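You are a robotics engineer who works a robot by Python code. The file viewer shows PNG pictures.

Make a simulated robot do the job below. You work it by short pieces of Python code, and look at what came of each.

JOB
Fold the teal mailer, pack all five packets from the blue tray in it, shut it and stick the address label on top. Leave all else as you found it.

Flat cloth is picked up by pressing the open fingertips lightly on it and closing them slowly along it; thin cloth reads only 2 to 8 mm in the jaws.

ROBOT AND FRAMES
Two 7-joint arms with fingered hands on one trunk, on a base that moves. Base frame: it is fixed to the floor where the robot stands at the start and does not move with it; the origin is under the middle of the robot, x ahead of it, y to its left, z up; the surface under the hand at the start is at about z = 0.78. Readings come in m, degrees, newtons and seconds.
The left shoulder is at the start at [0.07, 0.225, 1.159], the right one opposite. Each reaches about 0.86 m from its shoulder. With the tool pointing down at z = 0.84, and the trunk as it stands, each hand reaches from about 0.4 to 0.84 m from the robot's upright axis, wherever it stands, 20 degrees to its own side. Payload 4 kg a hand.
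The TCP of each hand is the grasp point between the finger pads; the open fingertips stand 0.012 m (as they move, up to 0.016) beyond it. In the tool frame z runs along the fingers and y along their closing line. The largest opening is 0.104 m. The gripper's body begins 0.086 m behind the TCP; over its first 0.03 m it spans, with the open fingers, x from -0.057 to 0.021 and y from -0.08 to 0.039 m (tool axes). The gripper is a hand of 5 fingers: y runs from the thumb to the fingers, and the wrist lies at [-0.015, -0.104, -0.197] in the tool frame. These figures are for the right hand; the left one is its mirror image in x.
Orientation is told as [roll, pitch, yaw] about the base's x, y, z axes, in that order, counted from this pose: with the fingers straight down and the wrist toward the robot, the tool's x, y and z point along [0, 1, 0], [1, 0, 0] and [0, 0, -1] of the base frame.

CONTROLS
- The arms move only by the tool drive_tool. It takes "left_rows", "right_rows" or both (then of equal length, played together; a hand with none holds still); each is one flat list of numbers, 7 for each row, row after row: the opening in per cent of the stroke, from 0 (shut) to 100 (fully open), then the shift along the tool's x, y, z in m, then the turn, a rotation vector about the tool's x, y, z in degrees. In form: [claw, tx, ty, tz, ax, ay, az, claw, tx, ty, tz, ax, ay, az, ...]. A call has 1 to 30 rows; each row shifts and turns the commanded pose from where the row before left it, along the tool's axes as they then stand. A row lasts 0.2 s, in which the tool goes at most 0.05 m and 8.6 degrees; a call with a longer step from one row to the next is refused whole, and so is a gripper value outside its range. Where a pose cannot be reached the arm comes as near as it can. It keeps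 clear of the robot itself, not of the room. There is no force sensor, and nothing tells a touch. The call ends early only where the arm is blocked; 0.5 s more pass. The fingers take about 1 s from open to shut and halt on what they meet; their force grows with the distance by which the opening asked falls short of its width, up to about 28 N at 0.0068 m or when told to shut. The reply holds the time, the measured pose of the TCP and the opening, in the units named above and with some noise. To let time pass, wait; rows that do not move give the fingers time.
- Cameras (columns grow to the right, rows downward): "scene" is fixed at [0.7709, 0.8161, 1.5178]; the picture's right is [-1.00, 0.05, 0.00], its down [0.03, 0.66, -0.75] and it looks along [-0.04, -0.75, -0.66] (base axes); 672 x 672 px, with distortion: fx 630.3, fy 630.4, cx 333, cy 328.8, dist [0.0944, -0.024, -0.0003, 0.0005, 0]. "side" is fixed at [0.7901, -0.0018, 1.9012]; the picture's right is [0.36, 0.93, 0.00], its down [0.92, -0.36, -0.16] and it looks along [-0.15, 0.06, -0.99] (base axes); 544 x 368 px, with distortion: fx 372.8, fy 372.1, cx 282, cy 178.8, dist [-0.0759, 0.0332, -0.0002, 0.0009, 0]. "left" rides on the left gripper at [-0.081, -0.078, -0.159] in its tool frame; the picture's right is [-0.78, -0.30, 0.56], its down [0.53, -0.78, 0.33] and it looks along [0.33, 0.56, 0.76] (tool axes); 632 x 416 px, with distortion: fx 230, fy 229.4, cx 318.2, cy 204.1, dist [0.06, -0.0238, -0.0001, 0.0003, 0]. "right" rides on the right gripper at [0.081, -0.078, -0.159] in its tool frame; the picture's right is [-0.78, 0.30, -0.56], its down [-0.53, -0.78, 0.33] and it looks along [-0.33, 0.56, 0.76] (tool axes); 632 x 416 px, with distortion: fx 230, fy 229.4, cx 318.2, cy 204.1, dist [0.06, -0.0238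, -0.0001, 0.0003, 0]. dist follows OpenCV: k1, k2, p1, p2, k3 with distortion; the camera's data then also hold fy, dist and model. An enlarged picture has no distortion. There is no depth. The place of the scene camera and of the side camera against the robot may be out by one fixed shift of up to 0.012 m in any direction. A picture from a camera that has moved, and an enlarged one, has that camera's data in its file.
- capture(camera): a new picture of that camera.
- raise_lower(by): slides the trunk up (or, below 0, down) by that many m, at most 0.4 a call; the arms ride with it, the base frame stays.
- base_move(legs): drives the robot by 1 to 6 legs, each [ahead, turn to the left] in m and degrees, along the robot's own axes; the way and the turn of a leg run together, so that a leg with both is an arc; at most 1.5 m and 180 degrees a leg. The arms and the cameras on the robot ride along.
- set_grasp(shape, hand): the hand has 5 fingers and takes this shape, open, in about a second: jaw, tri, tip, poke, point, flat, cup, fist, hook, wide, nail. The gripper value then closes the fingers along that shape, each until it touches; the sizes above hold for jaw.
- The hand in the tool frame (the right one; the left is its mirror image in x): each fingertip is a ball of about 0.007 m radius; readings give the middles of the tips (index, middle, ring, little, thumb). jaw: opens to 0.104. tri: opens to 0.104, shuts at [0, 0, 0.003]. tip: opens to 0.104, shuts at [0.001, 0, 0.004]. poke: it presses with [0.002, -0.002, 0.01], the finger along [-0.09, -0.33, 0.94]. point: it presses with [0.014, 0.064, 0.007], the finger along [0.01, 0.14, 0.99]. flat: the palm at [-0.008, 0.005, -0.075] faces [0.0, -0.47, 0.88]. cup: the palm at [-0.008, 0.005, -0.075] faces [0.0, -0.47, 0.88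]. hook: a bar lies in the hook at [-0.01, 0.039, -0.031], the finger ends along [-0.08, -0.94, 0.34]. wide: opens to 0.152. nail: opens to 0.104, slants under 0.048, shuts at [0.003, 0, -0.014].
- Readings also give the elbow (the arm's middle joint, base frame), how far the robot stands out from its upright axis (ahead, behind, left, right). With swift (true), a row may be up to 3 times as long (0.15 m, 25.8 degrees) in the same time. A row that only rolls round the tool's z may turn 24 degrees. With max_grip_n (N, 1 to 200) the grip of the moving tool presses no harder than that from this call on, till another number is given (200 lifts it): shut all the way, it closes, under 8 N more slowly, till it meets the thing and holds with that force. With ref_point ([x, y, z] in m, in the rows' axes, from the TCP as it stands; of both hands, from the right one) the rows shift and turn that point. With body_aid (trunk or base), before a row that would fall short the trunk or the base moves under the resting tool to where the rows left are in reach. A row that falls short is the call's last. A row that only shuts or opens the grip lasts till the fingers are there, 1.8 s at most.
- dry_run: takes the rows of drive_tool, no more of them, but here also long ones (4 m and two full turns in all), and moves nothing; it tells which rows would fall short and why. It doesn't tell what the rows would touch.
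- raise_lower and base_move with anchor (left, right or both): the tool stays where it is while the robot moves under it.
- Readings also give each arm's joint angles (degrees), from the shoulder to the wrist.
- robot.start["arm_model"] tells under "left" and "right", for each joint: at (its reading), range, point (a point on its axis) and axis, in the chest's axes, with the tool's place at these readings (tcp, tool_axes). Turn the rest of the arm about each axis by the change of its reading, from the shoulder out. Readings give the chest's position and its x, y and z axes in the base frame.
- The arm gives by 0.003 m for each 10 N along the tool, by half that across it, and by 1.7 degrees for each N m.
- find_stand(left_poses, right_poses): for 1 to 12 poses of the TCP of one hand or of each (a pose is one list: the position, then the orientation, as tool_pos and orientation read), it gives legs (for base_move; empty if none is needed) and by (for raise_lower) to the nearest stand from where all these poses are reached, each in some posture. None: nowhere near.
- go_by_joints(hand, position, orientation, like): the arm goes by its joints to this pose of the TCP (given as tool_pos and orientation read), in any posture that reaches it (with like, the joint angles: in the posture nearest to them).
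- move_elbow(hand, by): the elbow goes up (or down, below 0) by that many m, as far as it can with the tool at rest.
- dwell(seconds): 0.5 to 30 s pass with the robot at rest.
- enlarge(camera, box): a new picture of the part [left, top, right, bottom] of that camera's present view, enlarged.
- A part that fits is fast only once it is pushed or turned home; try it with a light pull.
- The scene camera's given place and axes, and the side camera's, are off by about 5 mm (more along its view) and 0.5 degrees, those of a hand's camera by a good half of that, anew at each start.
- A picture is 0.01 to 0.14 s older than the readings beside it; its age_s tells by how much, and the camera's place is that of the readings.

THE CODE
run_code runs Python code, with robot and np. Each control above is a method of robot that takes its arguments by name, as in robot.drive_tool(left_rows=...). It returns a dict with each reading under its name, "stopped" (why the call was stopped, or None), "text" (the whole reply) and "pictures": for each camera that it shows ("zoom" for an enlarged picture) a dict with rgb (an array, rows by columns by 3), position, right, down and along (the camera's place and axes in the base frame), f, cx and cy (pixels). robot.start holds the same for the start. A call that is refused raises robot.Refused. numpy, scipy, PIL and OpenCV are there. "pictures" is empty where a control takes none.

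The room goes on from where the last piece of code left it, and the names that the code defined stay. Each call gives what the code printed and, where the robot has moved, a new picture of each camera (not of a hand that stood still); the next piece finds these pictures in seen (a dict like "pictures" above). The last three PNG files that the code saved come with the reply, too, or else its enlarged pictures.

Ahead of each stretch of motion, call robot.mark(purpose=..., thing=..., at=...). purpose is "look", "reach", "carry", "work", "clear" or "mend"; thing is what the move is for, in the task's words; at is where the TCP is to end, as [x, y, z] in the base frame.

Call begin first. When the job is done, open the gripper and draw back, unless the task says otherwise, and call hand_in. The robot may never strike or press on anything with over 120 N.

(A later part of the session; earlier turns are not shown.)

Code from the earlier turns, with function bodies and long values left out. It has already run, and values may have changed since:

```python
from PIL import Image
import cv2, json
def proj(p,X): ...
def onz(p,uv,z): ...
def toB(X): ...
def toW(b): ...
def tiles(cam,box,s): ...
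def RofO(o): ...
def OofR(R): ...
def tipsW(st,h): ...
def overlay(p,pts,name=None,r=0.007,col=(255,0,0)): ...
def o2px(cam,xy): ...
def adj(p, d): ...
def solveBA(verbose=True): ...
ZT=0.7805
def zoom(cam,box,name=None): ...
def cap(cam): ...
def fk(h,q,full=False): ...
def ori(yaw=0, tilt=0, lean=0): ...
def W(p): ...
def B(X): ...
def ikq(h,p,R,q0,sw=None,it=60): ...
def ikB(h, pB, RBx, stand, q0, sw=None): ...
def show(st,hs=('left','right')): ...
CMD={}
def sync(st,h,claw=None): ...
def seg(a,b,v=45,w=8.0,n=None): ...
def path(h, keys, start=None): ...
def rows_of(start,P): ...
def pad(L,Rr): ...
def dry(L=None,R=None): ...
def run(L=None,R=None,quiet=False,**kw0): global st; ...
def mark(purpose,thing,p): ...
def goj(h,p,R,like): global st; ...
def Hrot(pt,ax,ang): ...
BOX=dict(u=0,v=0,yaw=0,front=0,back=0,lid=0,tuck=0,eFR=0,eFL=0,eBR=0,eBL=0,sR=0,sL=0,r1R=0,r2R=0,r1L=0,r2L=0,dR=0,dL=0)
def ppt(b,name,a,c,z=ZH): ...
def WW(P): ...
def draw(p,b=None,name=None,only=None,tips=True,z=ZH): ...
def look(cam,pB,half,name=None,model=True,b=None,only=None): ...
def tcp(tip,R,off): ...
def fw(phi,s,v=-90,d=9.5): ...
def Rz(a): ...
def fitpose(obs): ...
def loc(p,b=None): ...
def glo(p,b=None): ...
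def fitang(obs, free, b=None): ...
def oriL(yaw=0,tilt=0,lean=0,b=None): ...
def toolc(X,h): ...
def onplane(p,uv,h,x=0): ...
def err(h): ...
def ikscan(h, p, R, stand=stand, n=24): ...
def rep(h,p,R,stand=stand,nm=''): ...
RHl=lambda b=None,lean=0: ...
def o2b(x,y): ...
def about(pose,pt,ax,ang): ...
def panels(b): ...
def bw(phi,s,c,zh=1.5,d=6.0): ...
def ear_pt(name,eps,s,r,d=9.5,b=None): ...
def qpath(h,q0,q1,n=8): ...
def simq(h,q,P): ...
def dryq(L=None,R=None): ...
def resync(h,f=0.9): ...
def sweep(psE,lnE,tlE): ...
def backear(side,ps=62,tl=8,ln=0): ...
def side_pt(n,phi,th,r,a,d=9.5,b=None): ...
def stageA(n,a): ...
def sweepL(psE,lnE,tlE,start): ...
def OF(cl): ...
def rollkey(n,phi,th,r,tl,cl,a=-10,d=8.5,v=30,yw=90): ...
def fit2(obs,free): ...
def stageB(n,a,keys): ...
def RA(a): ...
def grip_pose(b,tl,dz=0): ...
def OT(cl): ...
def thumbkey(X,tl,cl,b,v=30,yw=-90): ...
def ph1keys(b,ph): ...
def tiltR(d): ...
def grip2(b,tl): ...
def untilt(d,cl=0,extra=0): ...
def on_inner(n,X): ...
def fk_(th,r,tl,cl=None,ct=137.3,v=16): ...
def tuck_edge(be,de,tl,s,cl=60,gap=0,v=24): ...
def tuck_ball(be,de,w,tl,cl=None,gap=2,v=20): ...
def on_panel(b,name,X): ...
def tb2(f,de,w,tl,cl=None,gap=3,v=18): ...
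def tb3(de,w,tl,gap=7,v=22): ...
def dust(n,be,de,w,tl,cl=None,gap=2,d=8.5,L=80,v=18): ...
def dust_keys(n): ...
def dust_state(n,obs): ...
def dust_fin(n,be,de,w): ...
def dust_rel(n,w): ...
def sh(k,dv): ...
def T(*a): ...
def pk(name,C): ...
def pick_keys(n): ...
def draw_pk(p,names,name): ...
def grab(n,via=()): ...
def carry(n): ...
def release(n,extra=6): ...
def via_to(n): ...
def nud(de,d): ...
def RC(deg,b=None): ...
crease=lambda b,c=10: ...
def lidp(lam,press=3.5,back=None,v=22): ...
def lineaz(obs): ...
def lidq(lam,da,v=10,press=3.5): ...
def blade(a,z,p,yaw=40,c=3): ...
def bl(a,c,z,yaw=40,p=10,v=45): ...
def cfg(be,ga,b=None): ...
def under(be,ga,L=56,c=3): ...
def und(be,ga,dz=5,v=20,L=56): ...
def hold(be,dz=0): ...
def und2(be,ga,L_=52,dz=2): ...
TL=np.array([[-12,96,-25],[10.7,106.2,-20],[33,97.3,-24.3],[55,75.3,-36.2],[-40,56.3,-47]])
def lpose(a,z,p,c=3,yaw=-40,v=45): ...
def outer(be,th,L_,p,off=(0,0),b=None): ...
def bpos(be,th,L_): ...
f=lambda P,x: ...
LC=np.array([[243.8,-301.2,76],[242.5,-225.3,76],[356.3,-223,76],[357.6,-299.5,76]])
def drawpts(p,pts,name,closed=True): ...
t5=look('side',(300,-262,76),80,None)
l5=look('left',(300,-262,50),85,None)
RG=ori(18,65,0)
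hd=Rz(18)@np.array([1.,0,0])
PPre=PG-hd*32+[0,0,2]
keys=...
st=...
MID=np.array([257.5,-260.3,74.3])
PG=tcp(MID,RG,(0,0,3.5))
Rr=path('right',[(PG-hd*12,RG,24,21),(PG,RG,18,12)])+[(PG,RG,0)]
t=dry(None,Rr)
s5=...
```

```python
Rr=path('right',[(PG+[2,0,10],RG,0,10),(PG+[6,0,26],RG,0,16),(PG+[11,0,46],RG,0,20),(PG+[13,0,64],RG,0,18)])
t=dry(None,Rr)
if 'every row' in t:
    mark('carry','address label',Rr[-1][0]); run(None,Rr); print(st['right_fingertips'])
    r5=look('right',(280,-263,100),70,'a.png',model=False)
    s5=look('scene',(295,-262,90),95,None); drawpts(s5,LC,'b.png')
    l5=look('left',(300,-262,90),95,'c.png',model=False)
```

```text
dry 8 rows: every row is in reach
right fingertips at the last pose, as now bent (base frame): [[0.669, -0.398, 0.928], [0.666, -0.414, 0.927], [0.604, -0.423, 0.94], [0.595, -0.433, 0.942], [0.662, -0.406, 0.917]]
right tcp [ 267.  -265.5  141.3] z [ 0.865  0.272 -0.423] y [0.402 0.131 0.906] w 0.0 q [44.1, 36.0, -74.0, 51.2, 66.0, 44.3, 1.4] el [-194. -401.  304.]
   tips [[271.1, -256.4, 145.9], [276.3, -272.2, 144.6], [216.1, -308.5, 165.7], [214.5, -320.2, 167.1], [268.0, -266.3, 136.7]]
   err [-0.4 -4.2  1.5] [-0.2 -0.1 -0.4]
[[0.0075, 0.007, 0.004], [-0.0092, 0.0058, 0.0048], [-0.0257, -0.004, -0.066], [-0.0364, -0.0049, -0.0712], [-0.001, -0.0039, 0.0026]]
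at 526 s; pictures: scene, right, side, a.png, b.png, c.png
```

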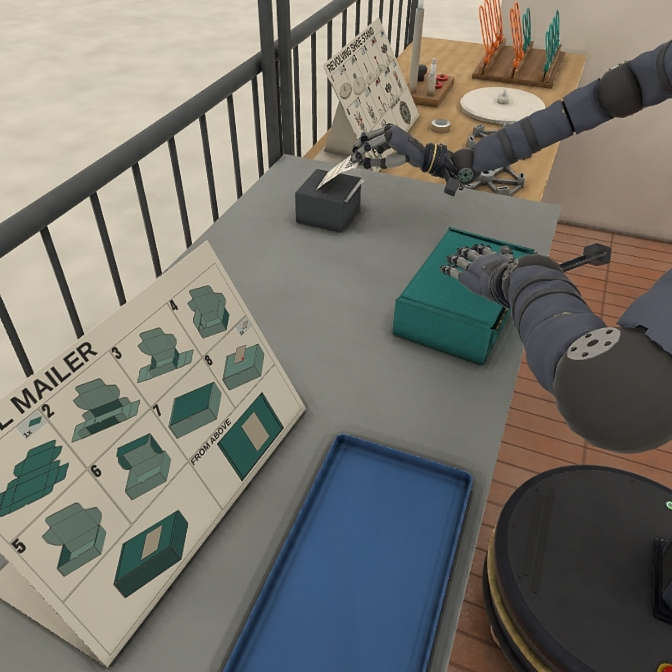

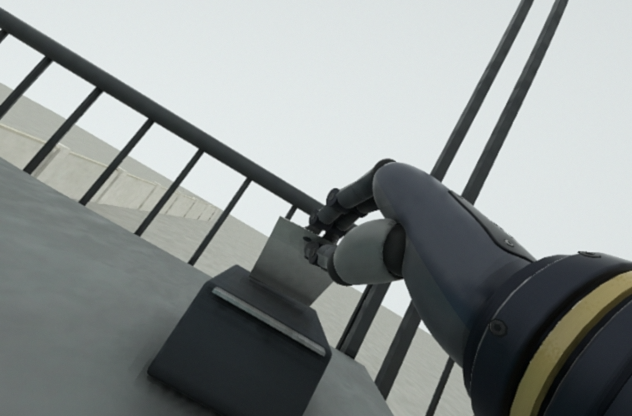

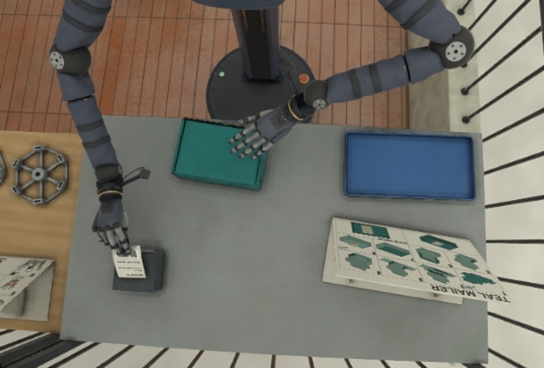

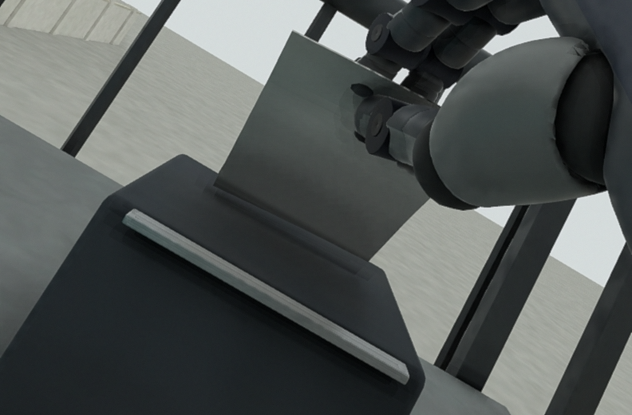

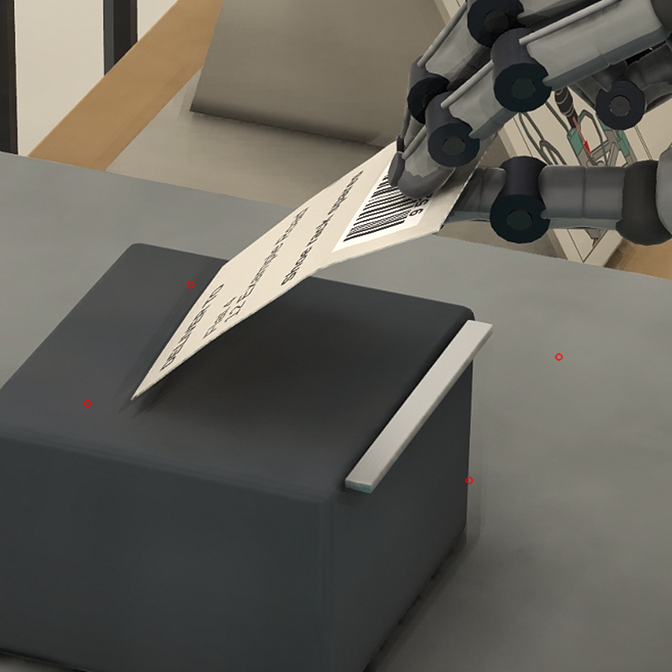

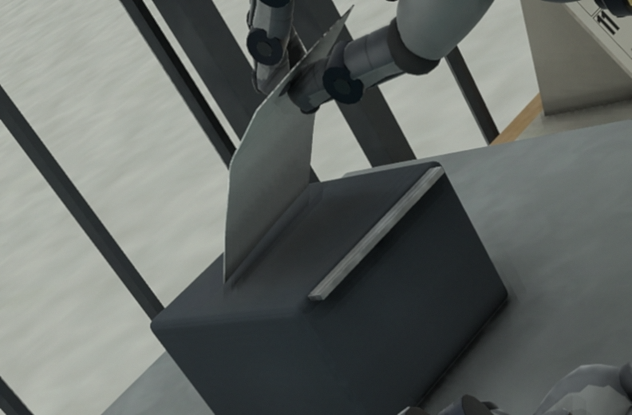

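```python
NL=T((s5,(440,232)),(l5,(353,6)),(r5,(293,31))); FL=T((s5,(132,400)),(l5,(226,285)),(r5,(214,183))); FR=T((s5,(222,266)),(l5,(310,182)),(r5,(368,262)))
K1=T((s5,(318,270)),(l5,(257,108))); K2=T((s5,(219,333)),(l5,(229,166)))
print(np.round([NL,K1,K2,FL,FR],1)); print('far edge',np.linalg.norm(FL-FR),np.degrees(np.arctan2(-(FL-FR)[0],(FL-FR)[1])),'segs',[round(np.linalg.norm(x),1) for x in (K1-NL,K2-K1,FL-K2)])
tc=B(st['right_tool_pos']); print(np.round(tc,1),[np.round(x-tc,1) for x in (NL,K1,K2,FL,FR)])
s6=look('scene',(300,-240,105),55,'a.png',model=False); l6=look('left',(300,-240,110),55,'b.png',model=False); t6=look('side',(300,-262,110),70,'c.png',model=False)
```

```text
[[ 237.  -241.4  150.9]
 [ 292.9 -248.6  129.5]
 [ 317.6 -237.3  112.1]
 [ 344.  -226.    78. ]
 [ 348.4 -302.4   82.5]]
far edge 76.66381269950234 3.336860803377037 segs [np.float64(60.3), np.float64(32.3), np.float64(44.5)]
[ 267.  -265.5  141.3] [array([-30.1,  24.1,   9.6]), array([ 25.8,  17. , -11.8]), array([ 50.6,  28.2, -29.2]), array([ 76.9,  39.5, -63.3]), array([ 81.4, -36.9, -58.8])]
at 526 s; pictures: a.png, b.png, c.png
```

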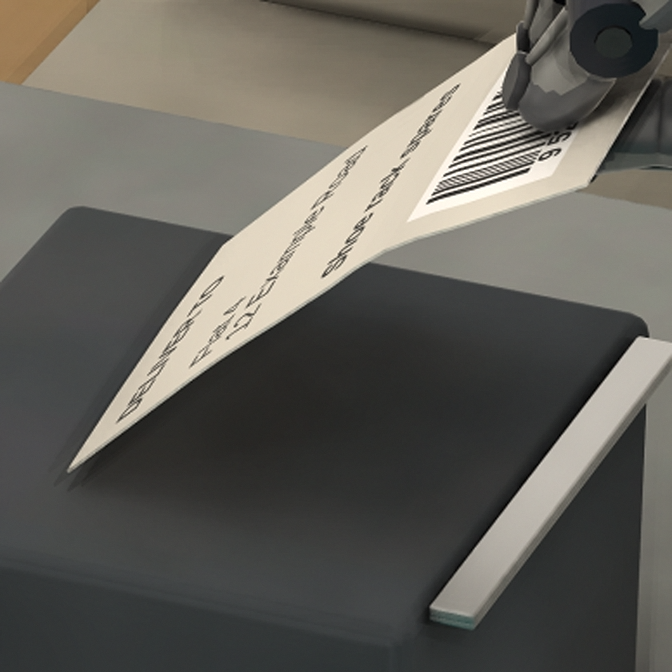

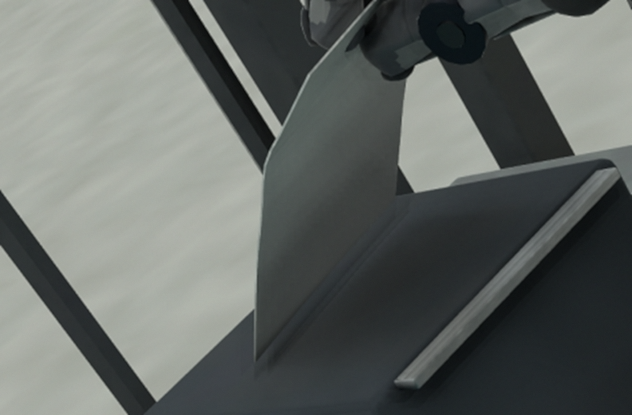

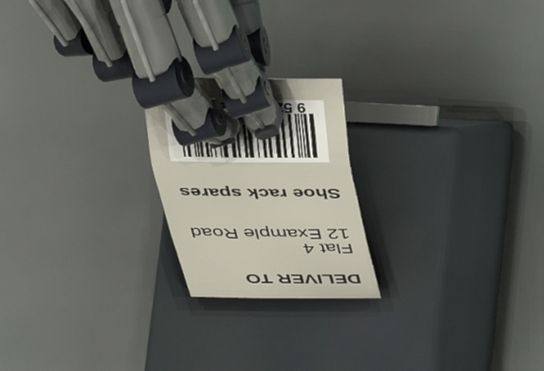

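```python
NL=T((s6,(587,185)),(t6,(341,79)),(r5,(293,31))); FL=T((s6,(68,470)),(t6,(381,297)),(r5,(214,183))); FR=T((s6,(228,242)),(t6,(191,296)),(r5,(368,262)))
K1=T((s6,(394,247)),(t6,(349,161)))
print(np.round([NL,K1,FL,FR],1)); print('far edge',np.linalg.norm(FL-FR),np.degrees(np.arctan2(-(FL-FR)[0],(FL-FR)[1])),'segs',[round(np.linalg.norm(x),1) for x in (K1-NL,FL-K1)])
print([np.round(x-tc,1) for x in (NL,K1,FL,FR)])
w=(FL-FR)/np.linalg.norm(FL-FR); print('across',w,'in tool',RG.T@w)
```

```text
[[ 254.7 -227.4  146.6]
 [ 286.6 -226.2  130.4]
 [ 343.9 -226.    78.3]
 [ 347.8 -302.    82.3]]
far edge 76.19836764726578 2.9316878763461687 segs [np.float64(35.8), np.float64(77.4)]
[array([-12.3,  38.1,   5.3]), array([ 19.6,  39.3, -10.9]), array([ 76.8,  39.5, -63. ]), array([ 80.7, -36.5, -59. ])]
across [-0.0511  0.9973 -0.0518] in tool [0.9643 0.0627 0.2572]
at 526 s; pictures: none, as the robot has not moved
```

```python
RP=ori(11,65,0); FO=Rz(-7)@np.array([78.8,1.5,-61.]); biasR=np.array([0,-2,1.])
def lmid(a,c,z,p=18,yaw=-80,v=45):
    R=oriL(yaw,28-p); return (tcp(glo((a,c,z)),R,TL[1]),R,100,v)
PA=glo((55,0,81+16))-FO-biasR; print(PA,np.round(loc(PA)))
p0=CMD['right'][0]
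Rr=path('right',[(p0+[-15,5,22],RG,0,22),(p0+[-100,50,40],ori(16,65,0),0,42),(PA+[70,-50,22],ori(12,65,0),0,42),(PA+[20,-12,8],RP,0,32),(PA,RP,0,14)])
L=path('left',[lmid(25,85,145,20,-64,v=20),lmid(33,80,125,18,-80,v=12)])
(L2,R2),n=pad(L,Rr)
for (q1,e1,m1),(q2,e2,m2),P,Q in zip(simq('left',np.array(st['left_joint angles']),L2),simq('right',np.array(st['right_joint angles']),R2),L2,R2):
    print('L mid',f(P,TL[1]),'th',f(P,TL[4]),'cam',f(P,[-81,-78,-159]),round(m1),'| R',f(Q,[0,0,0]),'cam',f(Q,[81,-78,-159]),round(m2),np.round(q2).astype(int).tolist())
t=dry(L,Rr)
if 'every row' in t:
    mark('carry','address label',PA); run(L,Rr); print(st['right_fingertips'])
    s6=look('scene',glo((0,0,110)),110,'a.png',model=False); l6=look('left',glo((0,0,110)),110,'b.png',model=False); t6=look('side',glo((0,0,100)),110,'c.png',only=['lid'])
```

```text
[-49.9841 -45.9022 157.    ] [-24.   3. 157.]
L mid [8, 58, 153] th [-62, 70, 180] cam [-180, 173, 268] 22 | R [303, -182, 151] cam [108, -177, 147] 54 [43, 38, -73, 56, 68, 43, -2]
L mid [13, 64, 152] th [-57, 79, 177] cam [-171, 186, 265] 23 | R [295, -181, 162] cam [101, -175, 158] 59 [42, 40, -71, 61, 70, 41, -5]
L mid [17, 71, 150] th [-53, 89, 173] cam [-163, 199, 263] 25 | R [266, -168, 168] cam [71, -160, 164] 66 [37, 43, -67, 72, 75, 39, -16]
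L mid [21, 78, 148] th [-48, 100, 169] cam [-154, 213, 260] 17 | R [236, -156, 174] cam [42, -145, 170] 63 [32, 45, -63, 81, 81, 39, -25]
L mid [25, 85, 145] th [-44, 111, 165] cam [-146, 226, 257] 10 | R [207, -143, 180] cam [12, -130, 176] 55 [27, 47, -61, 89, 86, 40, -34]
L mid [27, 83, 140] th [-40, 114, 159] cam [-134, 237, 250] 3 | R [175, -122, 180] cam [-19, -107, 176] 49 [23, 46, -60, 95, 90, 42, -43]
L mid [29, 82, 135] th [-35, 117, 154] cam [-121, 247, 244] 0 | R [144, -102, 179] cam [-50, -84, 176] 43 [19, 46, -59, 101, 93, 45, -51]
L mid [31, 81, 130] th [-31, 120, 148] cam [-107, 257, 237] 0 | R [113, -81, 179] cam [-81, -61, 176] 39 [15, 44, -60, 105, 94, 48, -58]
L mid [33, 80, 125] th [-26, 124, 143] cam [-93, 266, 230] 0 | R [81, -61, 179] cam [-112, -37, 176] 35 [12, 42, -61, 109, 94, 51, -64]
L mid [33, 80, 125] th [-26, 124, 143] cam [-93, 266, 230] 0 | R [50, -40, 179] cam [-143, -14, 176] 32 [9, 40, -63, 112, 93, 55, -69]
L mid [33, 80, 125] th [-26, 124, 143] cam [-93, 266, 230] 0 | R [32, -29, 174] cam [-160, -2, 171] 32 [7, 38, -64, 112, 91, 57, -70]
L mid [33, 80, 125] th [-26, 124, 143] cam [-93, 266, 230] 0 | R [15, -18, 170] cam [-178, 10, 166] 32 [5, 36, -66, 112, 89, 58, -72]
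L mid [33, 80, 125] th [-26, 124, 143] cam [-93, 266, 230] 0 | R [-3, -7, 165] cam [-195, 23, 162] 32 [4, 34, -67, 112, 87, 60, -73]
L mid [33, 80, 125] th [-26, 124, 143] cam [-93, 266, 230] 0 | R [-13, -2, 161] cam [-206, 28, 158] 32 [3, 33, -68, 112, 86, 61, -73]
L mid [33, 80, 125] th [-26, 124, 143] cam [-93, 266, 230] 0 | R [-24, 3, 157] cam [-216, 33, 154] 33 [2, 33, -69, 111, 85, 62, -73]
dry 15 rows: every row is in reach
left fingertips at the last pose, as now bent (base frame): [[0.538, -0.02, 0.908], [0.555, -0.038, 0.905], [0.58, -0.037, 0.907], [0.608, -0.023, 0.916], [0.526, 0.029, 0.923]]
right fingertips at the last pose, as now bent (base frame): [[0.475, -0.069, 0.944], [0.47, -0.085, 0.943], [0.401, -0.084, 0.963], [0.393, -0.094, 0.964], [0.467, -0.075, 0.935]]
left tcp [ -4.6 124.9  86.1] z [ 0.013 -0.168 -0.986] y [ 0.088 -0.982  0.168] w 0.0 q [96.2, 35.6, -146.5, 96.3, 17.9, 20.4, 51.8] el [-117.  410.  510.]
   tips [[-8.7, 33.6, 127.1], [14.2, 25.2, 123.1], [36.3, 37.2, 125.4], [56.2, 61.1, 135.9], [-39.7, 73.8, 141.8]]
right tcp [-50.6 -45.1 158.7] z [ 0.891  0.164 -0.423] y [0.415 0.081 0.906] w 0.0 q [4.1, 33.1, -71.6, 112.1, 86.4, 64.5, -74.9] el [-367. -389.  210.]
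   tips [[-45.5, -36.5, 163.3], [-43.5, -52.8, 163.4], [-106.3, -81.5, 183.1], [-109.4, -93.0, 184.5], [-50.7, -45.3, 153.9]]
   err [ 1.9 -0.4 -0.8] [ 0.3  0.1 -0.1]
   err [-0.6  0.8  1.7] [-0.2 -0.  -0.5]
[[0.0075, 0.007, 0.004], [-0.0089, 0.0066, 0.003], [-0.0257, -0.004, -0.066], [-0.0364, -0.0049, -0.0712], [-0.0002, -0.0044, 0.0019]]
at 530 s; pictures: scene, right, left, side, a.png, b.png, c.png
```

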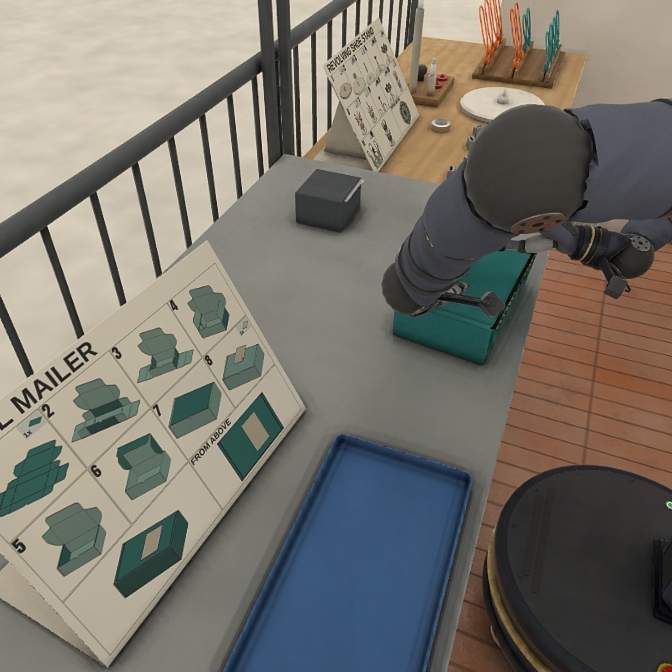

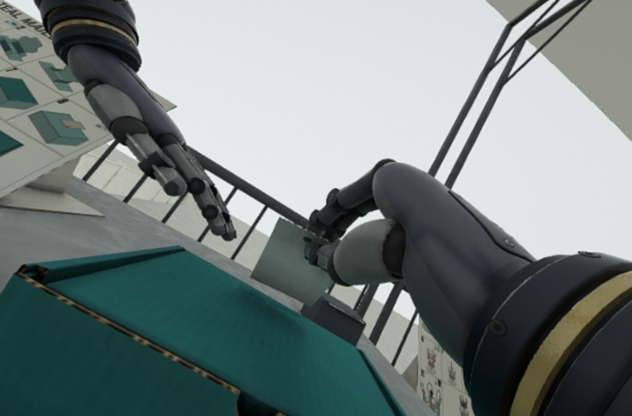

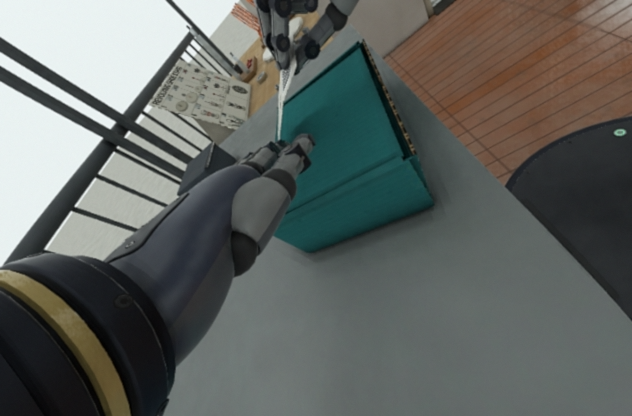

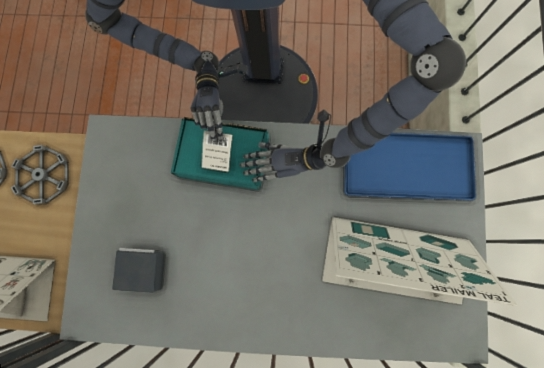

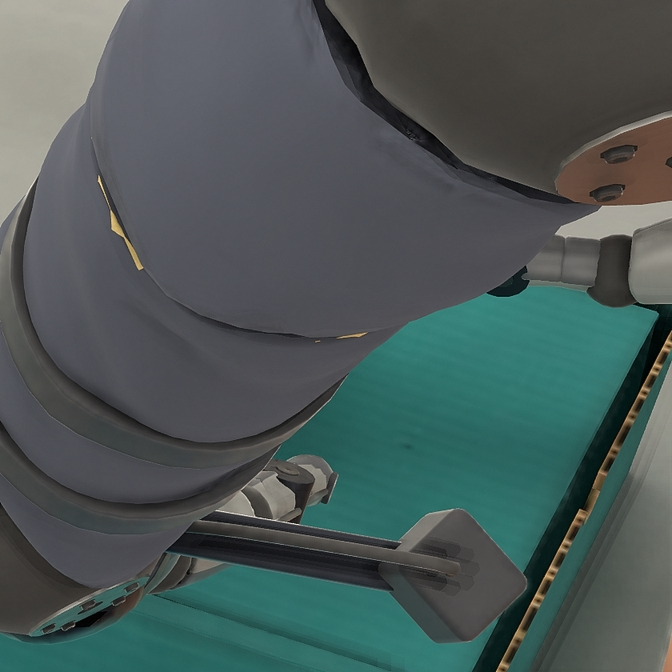

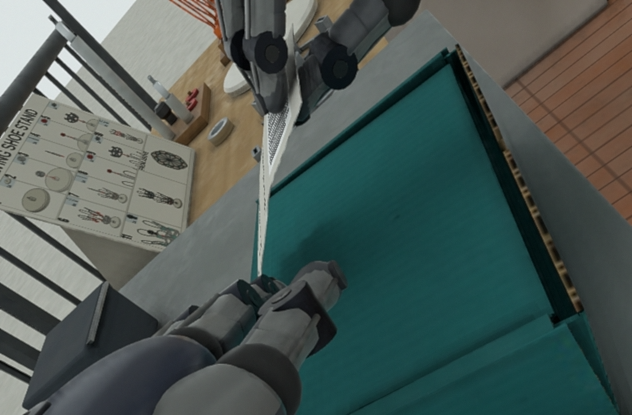

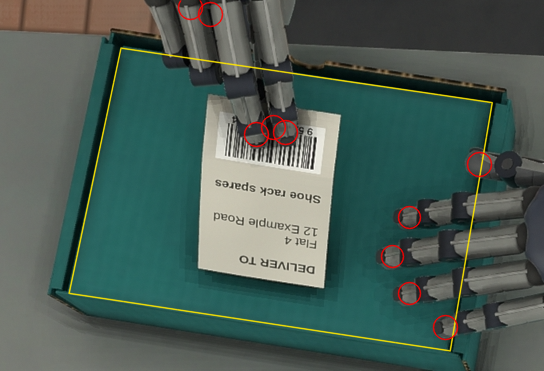

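```python
r6=look('right',glo((20,0,115)),70,'a.png',model=False)
for uv,z in [((324,287),97),((198,269),100),((341,115),163),((208,96),166)]: print(np.round(loc(B(onz(t6,uv,ZT+z/1000))),1))
```

```text
[54.  38.7 97. ]
[ 55.  -37.5 100. ]
[-35.5  42.6 163. ]
[-34.4 -33.9 166. ]
at 530 s; pictures: a.png
```

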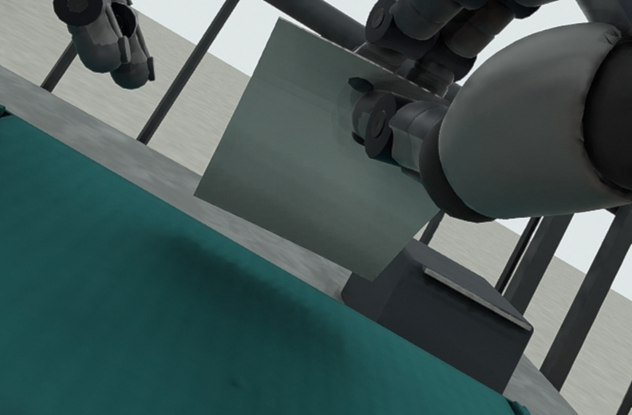

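```python
bR=np.array([-0.6,0.8,1.7])
def rp(a,c,z,v=12,cl=0): return (glo((a,c,z))-bR,RP,cl,v)
Rr=path('right',[rp(-24.3,3.5,141,10),rp(-31.3,3.2,130,14),rp(-36.3,3,120,12),rp(-39.3,2.8,110,12),rp(-40.8,2.6,102,9)])
L=[CMD['left']]*3+path('left',[lmid(36,50,116,v=32),lmid(37,15,108,v=20),lmid(37,0,99,v=18)])
print(len(L),len(Rr)); t=dry(L,Rr)
if 'every row' in t:
    mark('carry','address label',Rr[-1][0]); run(L,Rr); print(st['right_fingertips'])
    print([np.round(loc(B(X)),1).tolist() for X in tipsW(st,'left')])
    r6=look('right',glo((0,0,90)),70,'a.png',model=False); l6=look('left',glo((-10,0,90)),80,'b.png',model=False); t6=look('side',glo((0,0,80)),110,'c.png',only=['lid'])
```

```text
7 6
dry 7 rows: every row is in reach
left fingertips at the last pose, as now bent (base frame): [[0.501, -0.092, 0.882], [0.519, -0.109, 0.879], [0.543, -0.108, 0.881], [0.572, -0.094, 0.89], [0.49, -0.043, 0.897]]
right fingertips at the last pose, as now bent (base frame): [[0.46, -0.062, 0.887], [0.455, -0.078, 0.886], [0.386, -0.077, 0.906], [0.378, -0.088, 0.908], [0.451, -0.068, 0.877]]
left tcp [-6.7 45.7 60. ] z [ 0.013 -0.168 -0.986] y [ 0.088 -0.982  0.168] w 0.0 q [88.1, 27.2, -138.4, 93.3, 16.7, 12.1, 55.9] el [-94. 363. 472.]
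   tips [[-10.8, -45.6, 101.0], [12.1, -54.0, 97.0], [34.2, -42.1, 99.3], [54.0, -18.1, 109.8], [-41.9, -5.4, 115.7]]
right tcp [-65.8 -47.5  99.7] z [ 0.891  0.164 -0.423] y [0.415 0.081 0.906] w 0.0 q [3.0, 30.9, -74.4, 100.7, 80.1, 68.4, -65.0] el [-372. -375.  207.]
   tips [[-60.7, -38.9, 104.3], [-58.8, -55.2, 104.4], [-121.6, -83.9, 124.1], [-124.6, -95.3, 125.5], [-65.9, -47.7, 94.9]]
   err [ 2.5  0.5 -0.9] [ 0.3  0.1 -0.1]
   err [ 0.4 -1.3 -0.6] [-0.2 -0.  -0.5]
[[0.0075, 0.007, 0.004], [-0.0089, 0.0066, 0.003], [-0.0257, -0.004, -0.066], [-0.0364, -0.0049, -0.0712], [-0.0002, -0.0044, 0.0019]]
[[15.0, 7.1, 101.0], [38.6, 0.6, 97.0], [59.5, 14.4, 99.3], [77.3, 39.9, 109.8], [-19.3, 44.5, 115.7]]
at 532 s; pictures: scene, right, left, side, a.png, b.png, c.png
```

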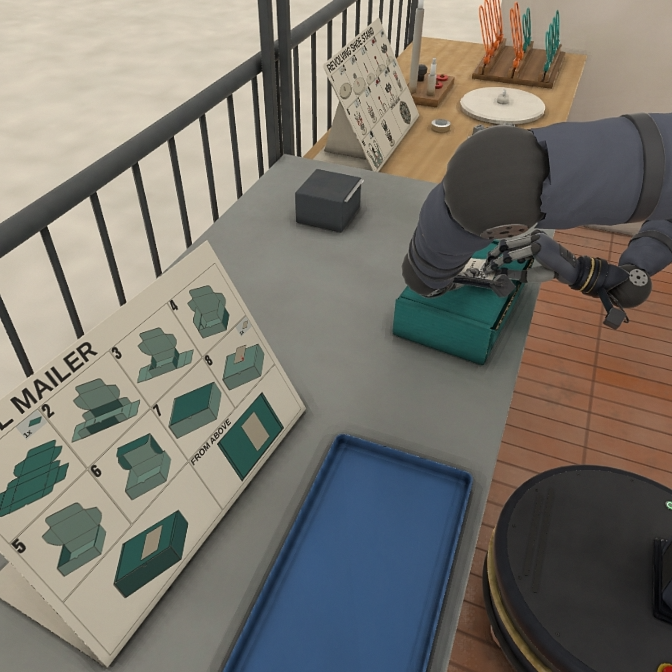

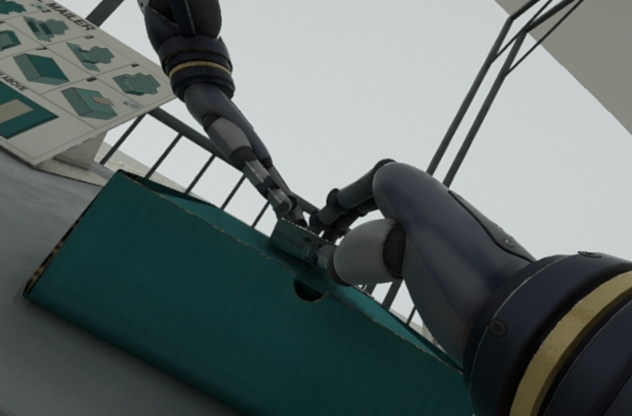

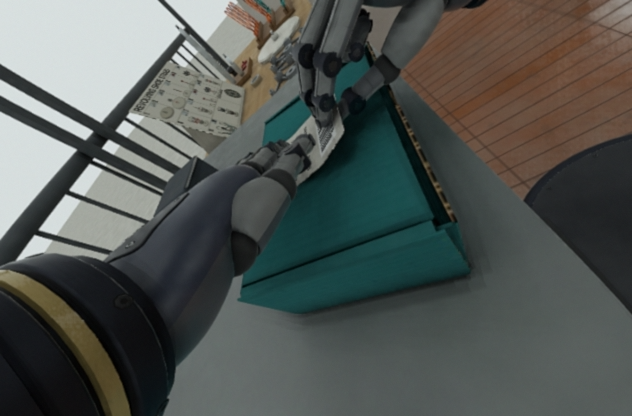

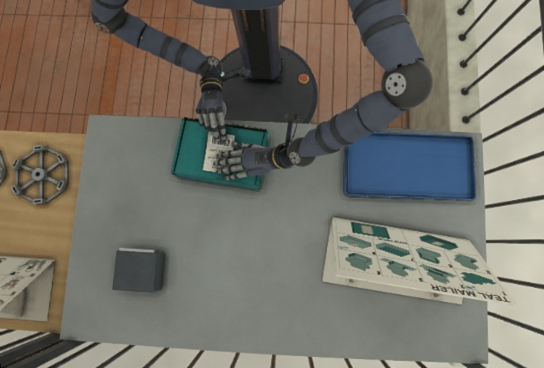

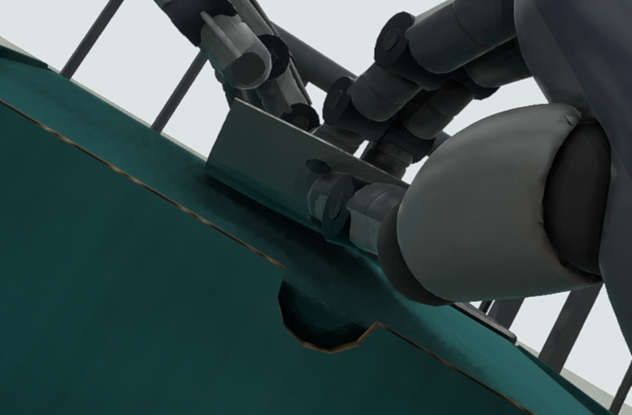

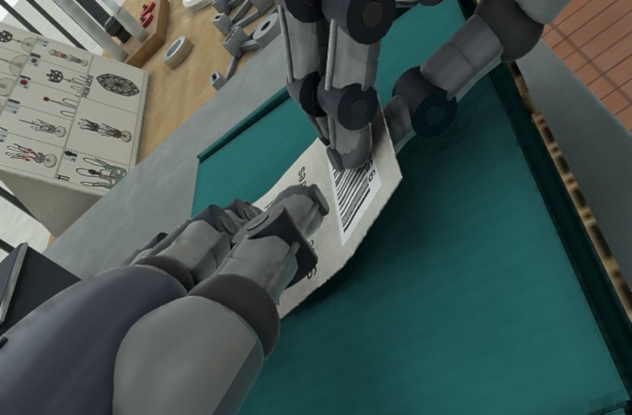

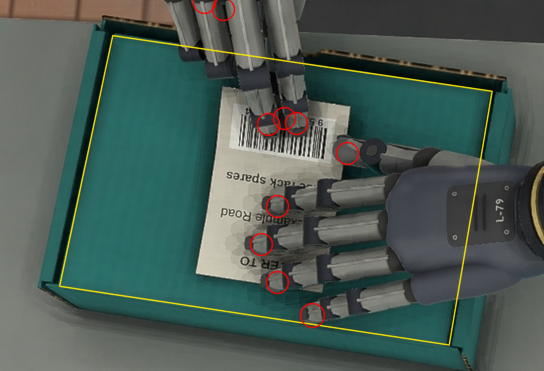

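```python
L=path('left',[lmid(36,0,90,v=9),lmid(36,0,85,v=2.5)])
mark('work','address label',L[-1][0]); run(L)
print([np.round(loc(B(X)),1).tolist() for X in tipsW(st,'left')])
Rr=[rp(-41,2.6,104.5,cl=12)[:3]]+path('right',[rp(-55,1,104.5,14,12),rp(-80,-2,107,25,14),rp(-105,-8,115,28,20)],start=rp(-41,2.6,104.5,cl=12)[:3])
t=dry(None,Rr)
if 'every row' in t:
    mark('clear','address label',Rr[-1][0]); run(None,Rr); print(st['right_fingertips'])
    print([np.round(loc(B(X)),1).tolist() for X in tipsW(st,'left')])
    r6=look('right',glo((0,0,90)),70,'a.png',model=False); l6=look('left',glo((-10,0,90)),80,'b.png',model=False); t6=look('side',glo((0,0,80)),110,'c.png',only=['lid'])
```

```text
left tcp [-7.8 43.7 46. ] z [ 0.015 -0.175 -0.985] y [ 0.086 -0.981  0.175] w 0.0 q [85.4, 26.9, -137.4, 90.9, 16.3, 12.7, 54.9] el [-91. 365. 460.]
   tips [[-12.1, -47.7, 87.8], [10.7, -56.9, 85.7], [32.9, -43.9, 86.0], [52.8, -19.9, 96.4], [-43.1, -7.0, 102.0]]
   err [ 2.5 -1.6 -0.9] [-0.1 -0.  -0.2]
[[13.9, 4.9, 87.8], [37.5, -2.4, 85.7], [58.4, 12.5, 86.0], [76.2, 38.1, 96.4], [-20.4, 42.8, 102.0]]
dry 6 rows: every row is in reach
right fingertips at the last pose, as now bent (base frame): [[0.399, -0.039, 0.9], [0.394, -0.055, 0.899], [0.325, -0.054, 0.919], [0.317, -0.064, 0.921], [0.391, -0.045, 0.89]]
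right tcp [-130.3  -52.1  114.3] z [ 0.891  0.164 -0.423] y [0.415 0.081 0.906] w 0.0236 q [-3.2, 34.1, -78.0, 107.1, 75.3, 73.5, -68.3] el [-407. -393.  210.]
   tips [[-121.1, -42.7, 128.0], [-118.4, -58.6, 127.9], [-178.5, -86.6, 131.3], [-182.4, -98.0, 133.1], [-136.4, -53.4, 92.6]]
   err [ 0.8 -0.9  1. ] [-0.2 -0.  -0.4]
[[0.0075, 0.017, 0.0039], [-0.0086, 0.0167, 0.0038], [-0.0251, -0.0074, -0.0558], [-0.0356, -0.0083, -0.0619], [0.0, -0.0223, 0.0035]]
[[14.1, 5.6, 88.3], [39.0, 0.1, 83.8], [58.7, 13.2, 86.5], [76.4, 38.8, 96.8], [-20.2, 43.6, 102.2]]
at 536 s; pictures: scene, right, left, side, a.png, b.png, c.png
```

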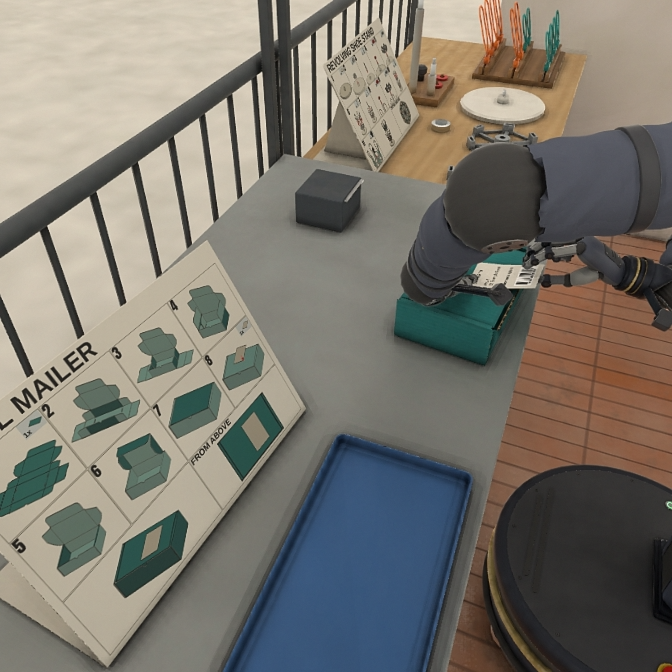

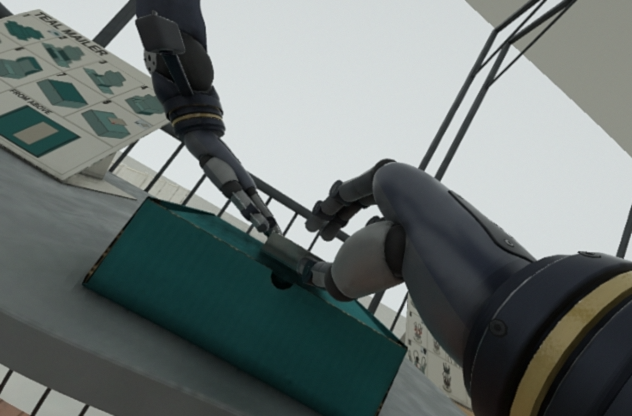

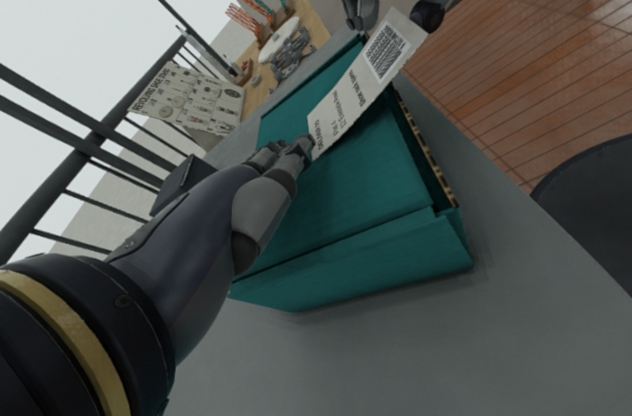

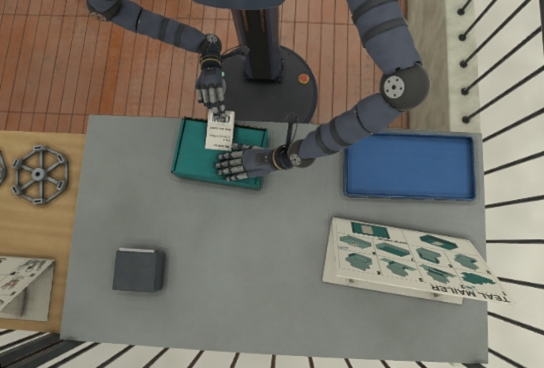

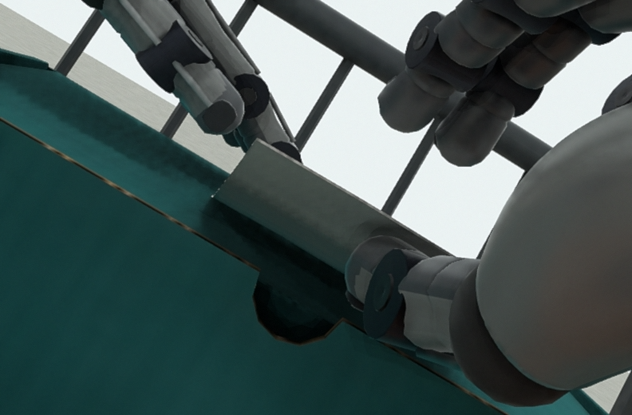

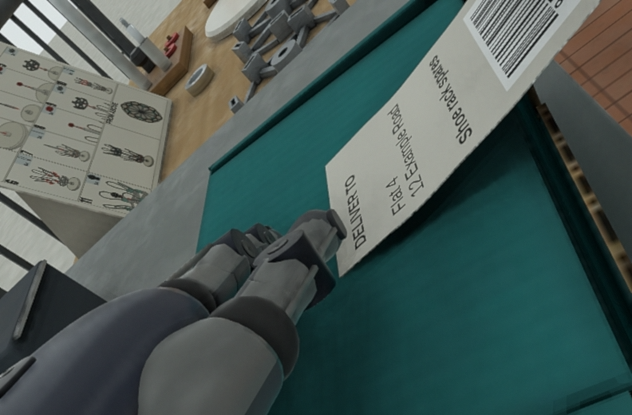

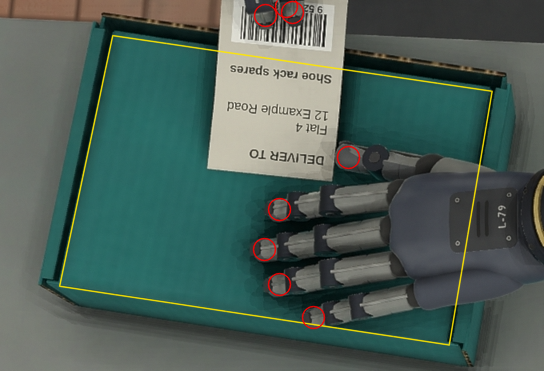

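```python
mark('mend','address label',CMD['right'][0])
run(None,[(CMD['right'][0],RP,0)],max_grip_n=8); print(st['right_fingertips'])
L=path('left',[lmid(36,4,97,v=13),lmid(36,28,110,v=28),lmid(36,56,116,v=30)])
Rr=[CMD['right']]+path('right',[rp(-100,-6,130,16),rp(-80,-2,150,28),rp(-50,2,154,30),rp(-26,3,150,24)])
print(len(L),len(Rr)); t=dry(L,Rr)
if 'every row' in t:
    mark('mend','address label',Rr[-1][0]); run(L,Rr); print(st['right_fingertips'])
    r6=look('right',glo((20,0,110)),70,'a.png',model=False); l6=look('left',glo((0,0,110)),90,'b.png',model=False); t6=look('side',glo((0,0,80)),110,'c.png',only=['lid'])
```

```text
right tcp [-130.6  -52.4  114.4] z [ 0.891  0.164 -0.423] y [0.415 0.081 0.906] w 0.0053 q [-3.2, 34.1, -77.9, 107.1, 75.3, 73.5, -68.3] el [-407. -393.  210.]
   tips [[-128.6, -44.3, 114.9], [-125.2, -61.0, 117.4], [-181.9, -86.9, 132.8], [-184.8, -100.0, 134.4], [-134.1, -52.0, 106.2]]
   err [ 0.5 -1.1  1.1] [-0.2 -0.  -0.5]
[[0.0076, 0.0019, 0.0029], [-0.0094, 0.0042, 0.0021], [-0.0246, -0.0074, -0.0592], [-0.0369, -0.0082, -0.0646], [0.0011, -0.0089, 0.0004]]
3 8
dry 8 rows: every row is in reach
left fingertips at the last pose, as now bent (base frame): [[0.528, -0.044, 0.899], [0.546, -0.062, 0.896], [0.571, -0.059, 0.898], [0.599, -0.045, 0.907], [0.517, 0.006, 0.914]]
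right fingertips at the last pose, as now bent (base frame): [[0.47, -0.068, 0.931], [0.466, -0.085, 0.933], [0.404, -0.086, 0.949], [0.395, -0.095, 0.951], [0.462, -0.074, 0.922]]
left tcp [-2.9 98.4 76.9] z [ 0.014 -0.173 -0.985] y [ 0.088 -0.981  0.174] w 0.0 q [92.6, 33.5, -142.4, 95.0, 14.8, 17.7, 55.3] el [-111.  398.  494.]
   tips [[-7.1, 6.9, 118.6], [17.0, -1.1, 115.3], [37.9, 10.8, 116.7], [57.8, 34.8, 127.1], [-38.1, 47.5, 132.9]]
right tcp [-50.2 -48.2 149. ] z [ 0.891  0.164 -0.423] y [0.415 0.081 0.906] w 0.0002 q [4.2, 33.3, -71.8, 110.4, 85.6, 64.8, -72.8] el [-361. -392.  210.]
   tips [[-49.3, -39.1, 147.3], [-45.8, -56.1, 151.1], [-105.8, -83.0, 172.3], [-107.6, -96.3, 173.4], [-53.1, -48.1, 139.2]]
   err [ 2.6 -2.8 -1. ] [-0.   0.1 -0.1]
   err [ 1.2 -1.3  0.7] [-0.2 -0.  -0.5]
[[0.0088, -0.0004, 0.003], [-0.0085, 0.0031, 0.0017], [-0.0241, -0.0048, -0.0651], [-0.0368, -0.0056, -0.0694], [0.0007, -0.0101, 0.0016]]
at 539 s; pictures: scene, right, left, side, a.png, b.png, c.png
```

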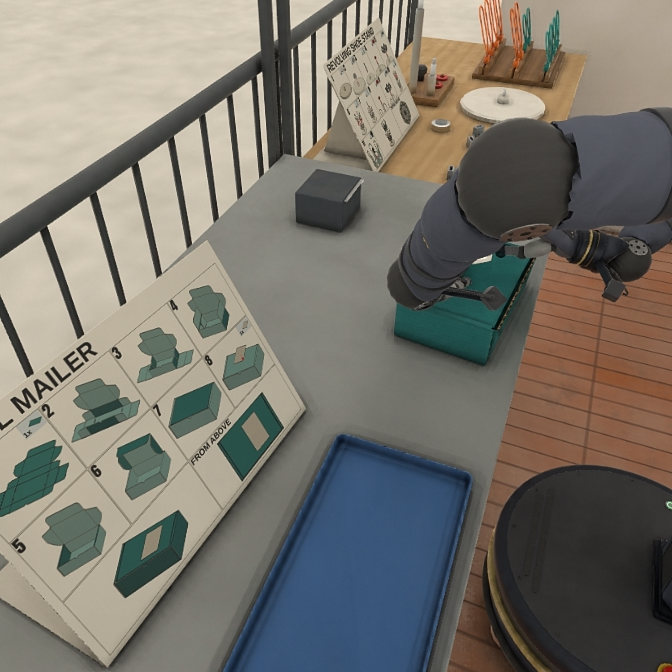

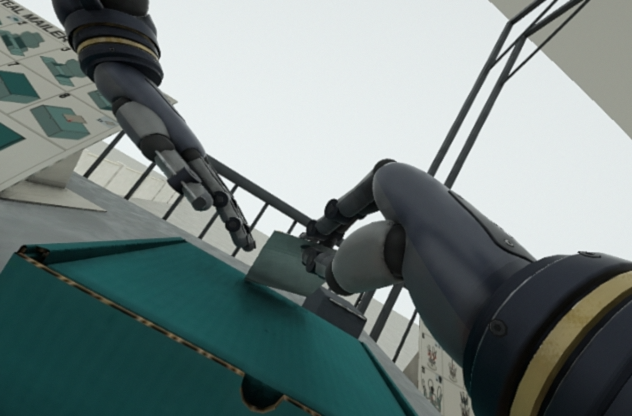

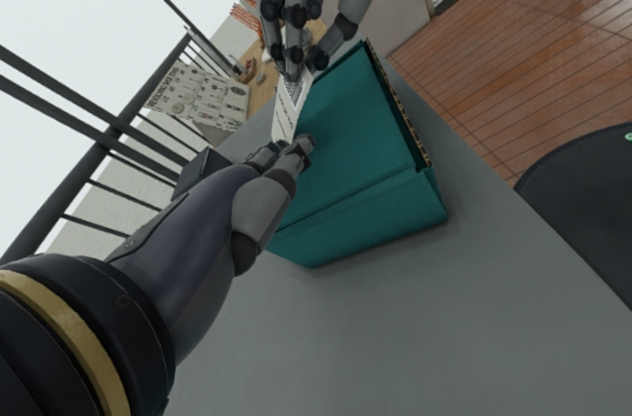

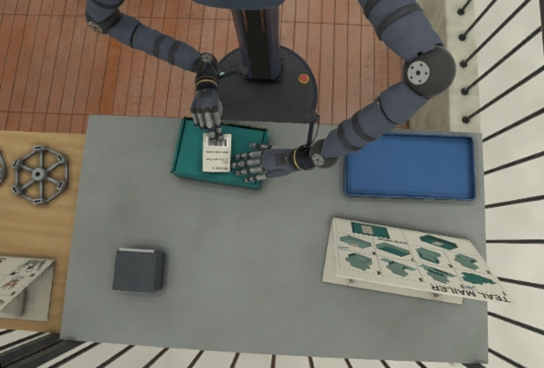

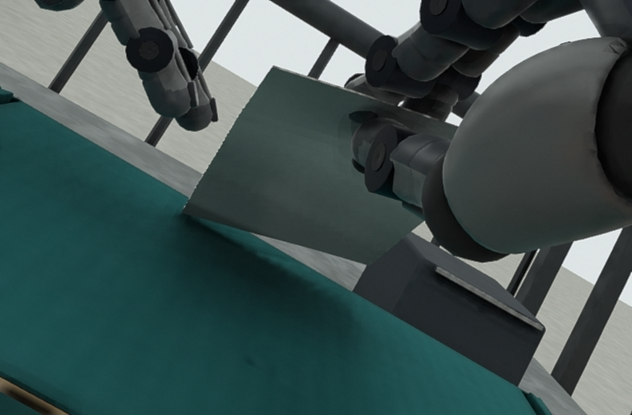

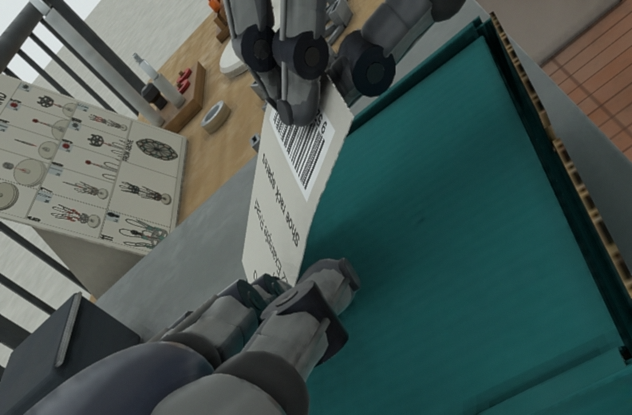

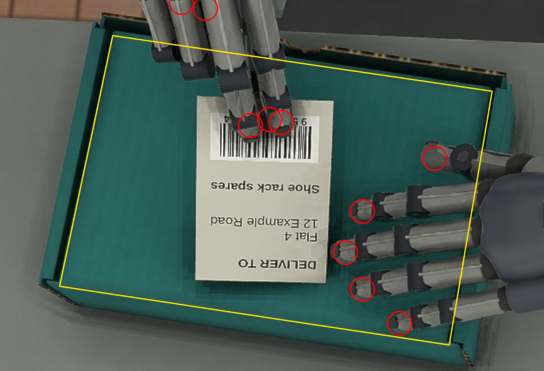

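```python
r=fitang([(t6,(112,28),'lid',319,-118,0),(t6,(60,281),'lid',160,-118,0),(t6,(450,343),'lid',160,118,0),(t6,(493,86),'lid',319,118,0)],['u','v','yaw']); BOX.update(r)
NL=T((t6,(333,100)),(r6,(273,66)),(l6,(352,116))); FL=T((t6,(326,282)),(r6,(184,212)))
FR=T((t6,(195,280)),(l6,(243,263)))
print(np.round([loc(NL),loc(FL),loc(FR)],1)); w=(FL-FR); print(np.linalg.norm(w)); w/=np.linalg.norm(w); print(Rz(-BOX['yaw'])@w)
print(np.round(loc(B(st['right_tool_pos'])),1))
for z in (145,150,155,160): print(z,np.round(loc(B(onz(t6,(197,96),ZT+z/1000))),1), round(np.linalg.norm(B(onz(t6,(197,96),ZT+z/1000))-NL),1))
```

```text
{'u': np.float64(-28.9), 'v': np.float64(-50.9), 'yaw': np.float64(-5.0)} res mm [ 0.9  1.2 -0.3 -0.3 -0.5 -1.4 -0.   0.6]
[[-40.4  35.6 143.5]
 [ 54.8  38.7  81.6]
 [ 67.  -35.4  92.9]]
75.87485388708194
[-0.1602  0.9759 -0.1482]
[-21.5   0.8 149. ]
145 [-30.1 -41.2 145. ] 77.5
150 [-28.9 -39.9 150. ] 76.6
155 [-27.6 -38.5 155. ] 76.1
160 [-26.4 -37.2 160. ] 75.9
at 539 s; pictures: none, as the robot has not moved
```

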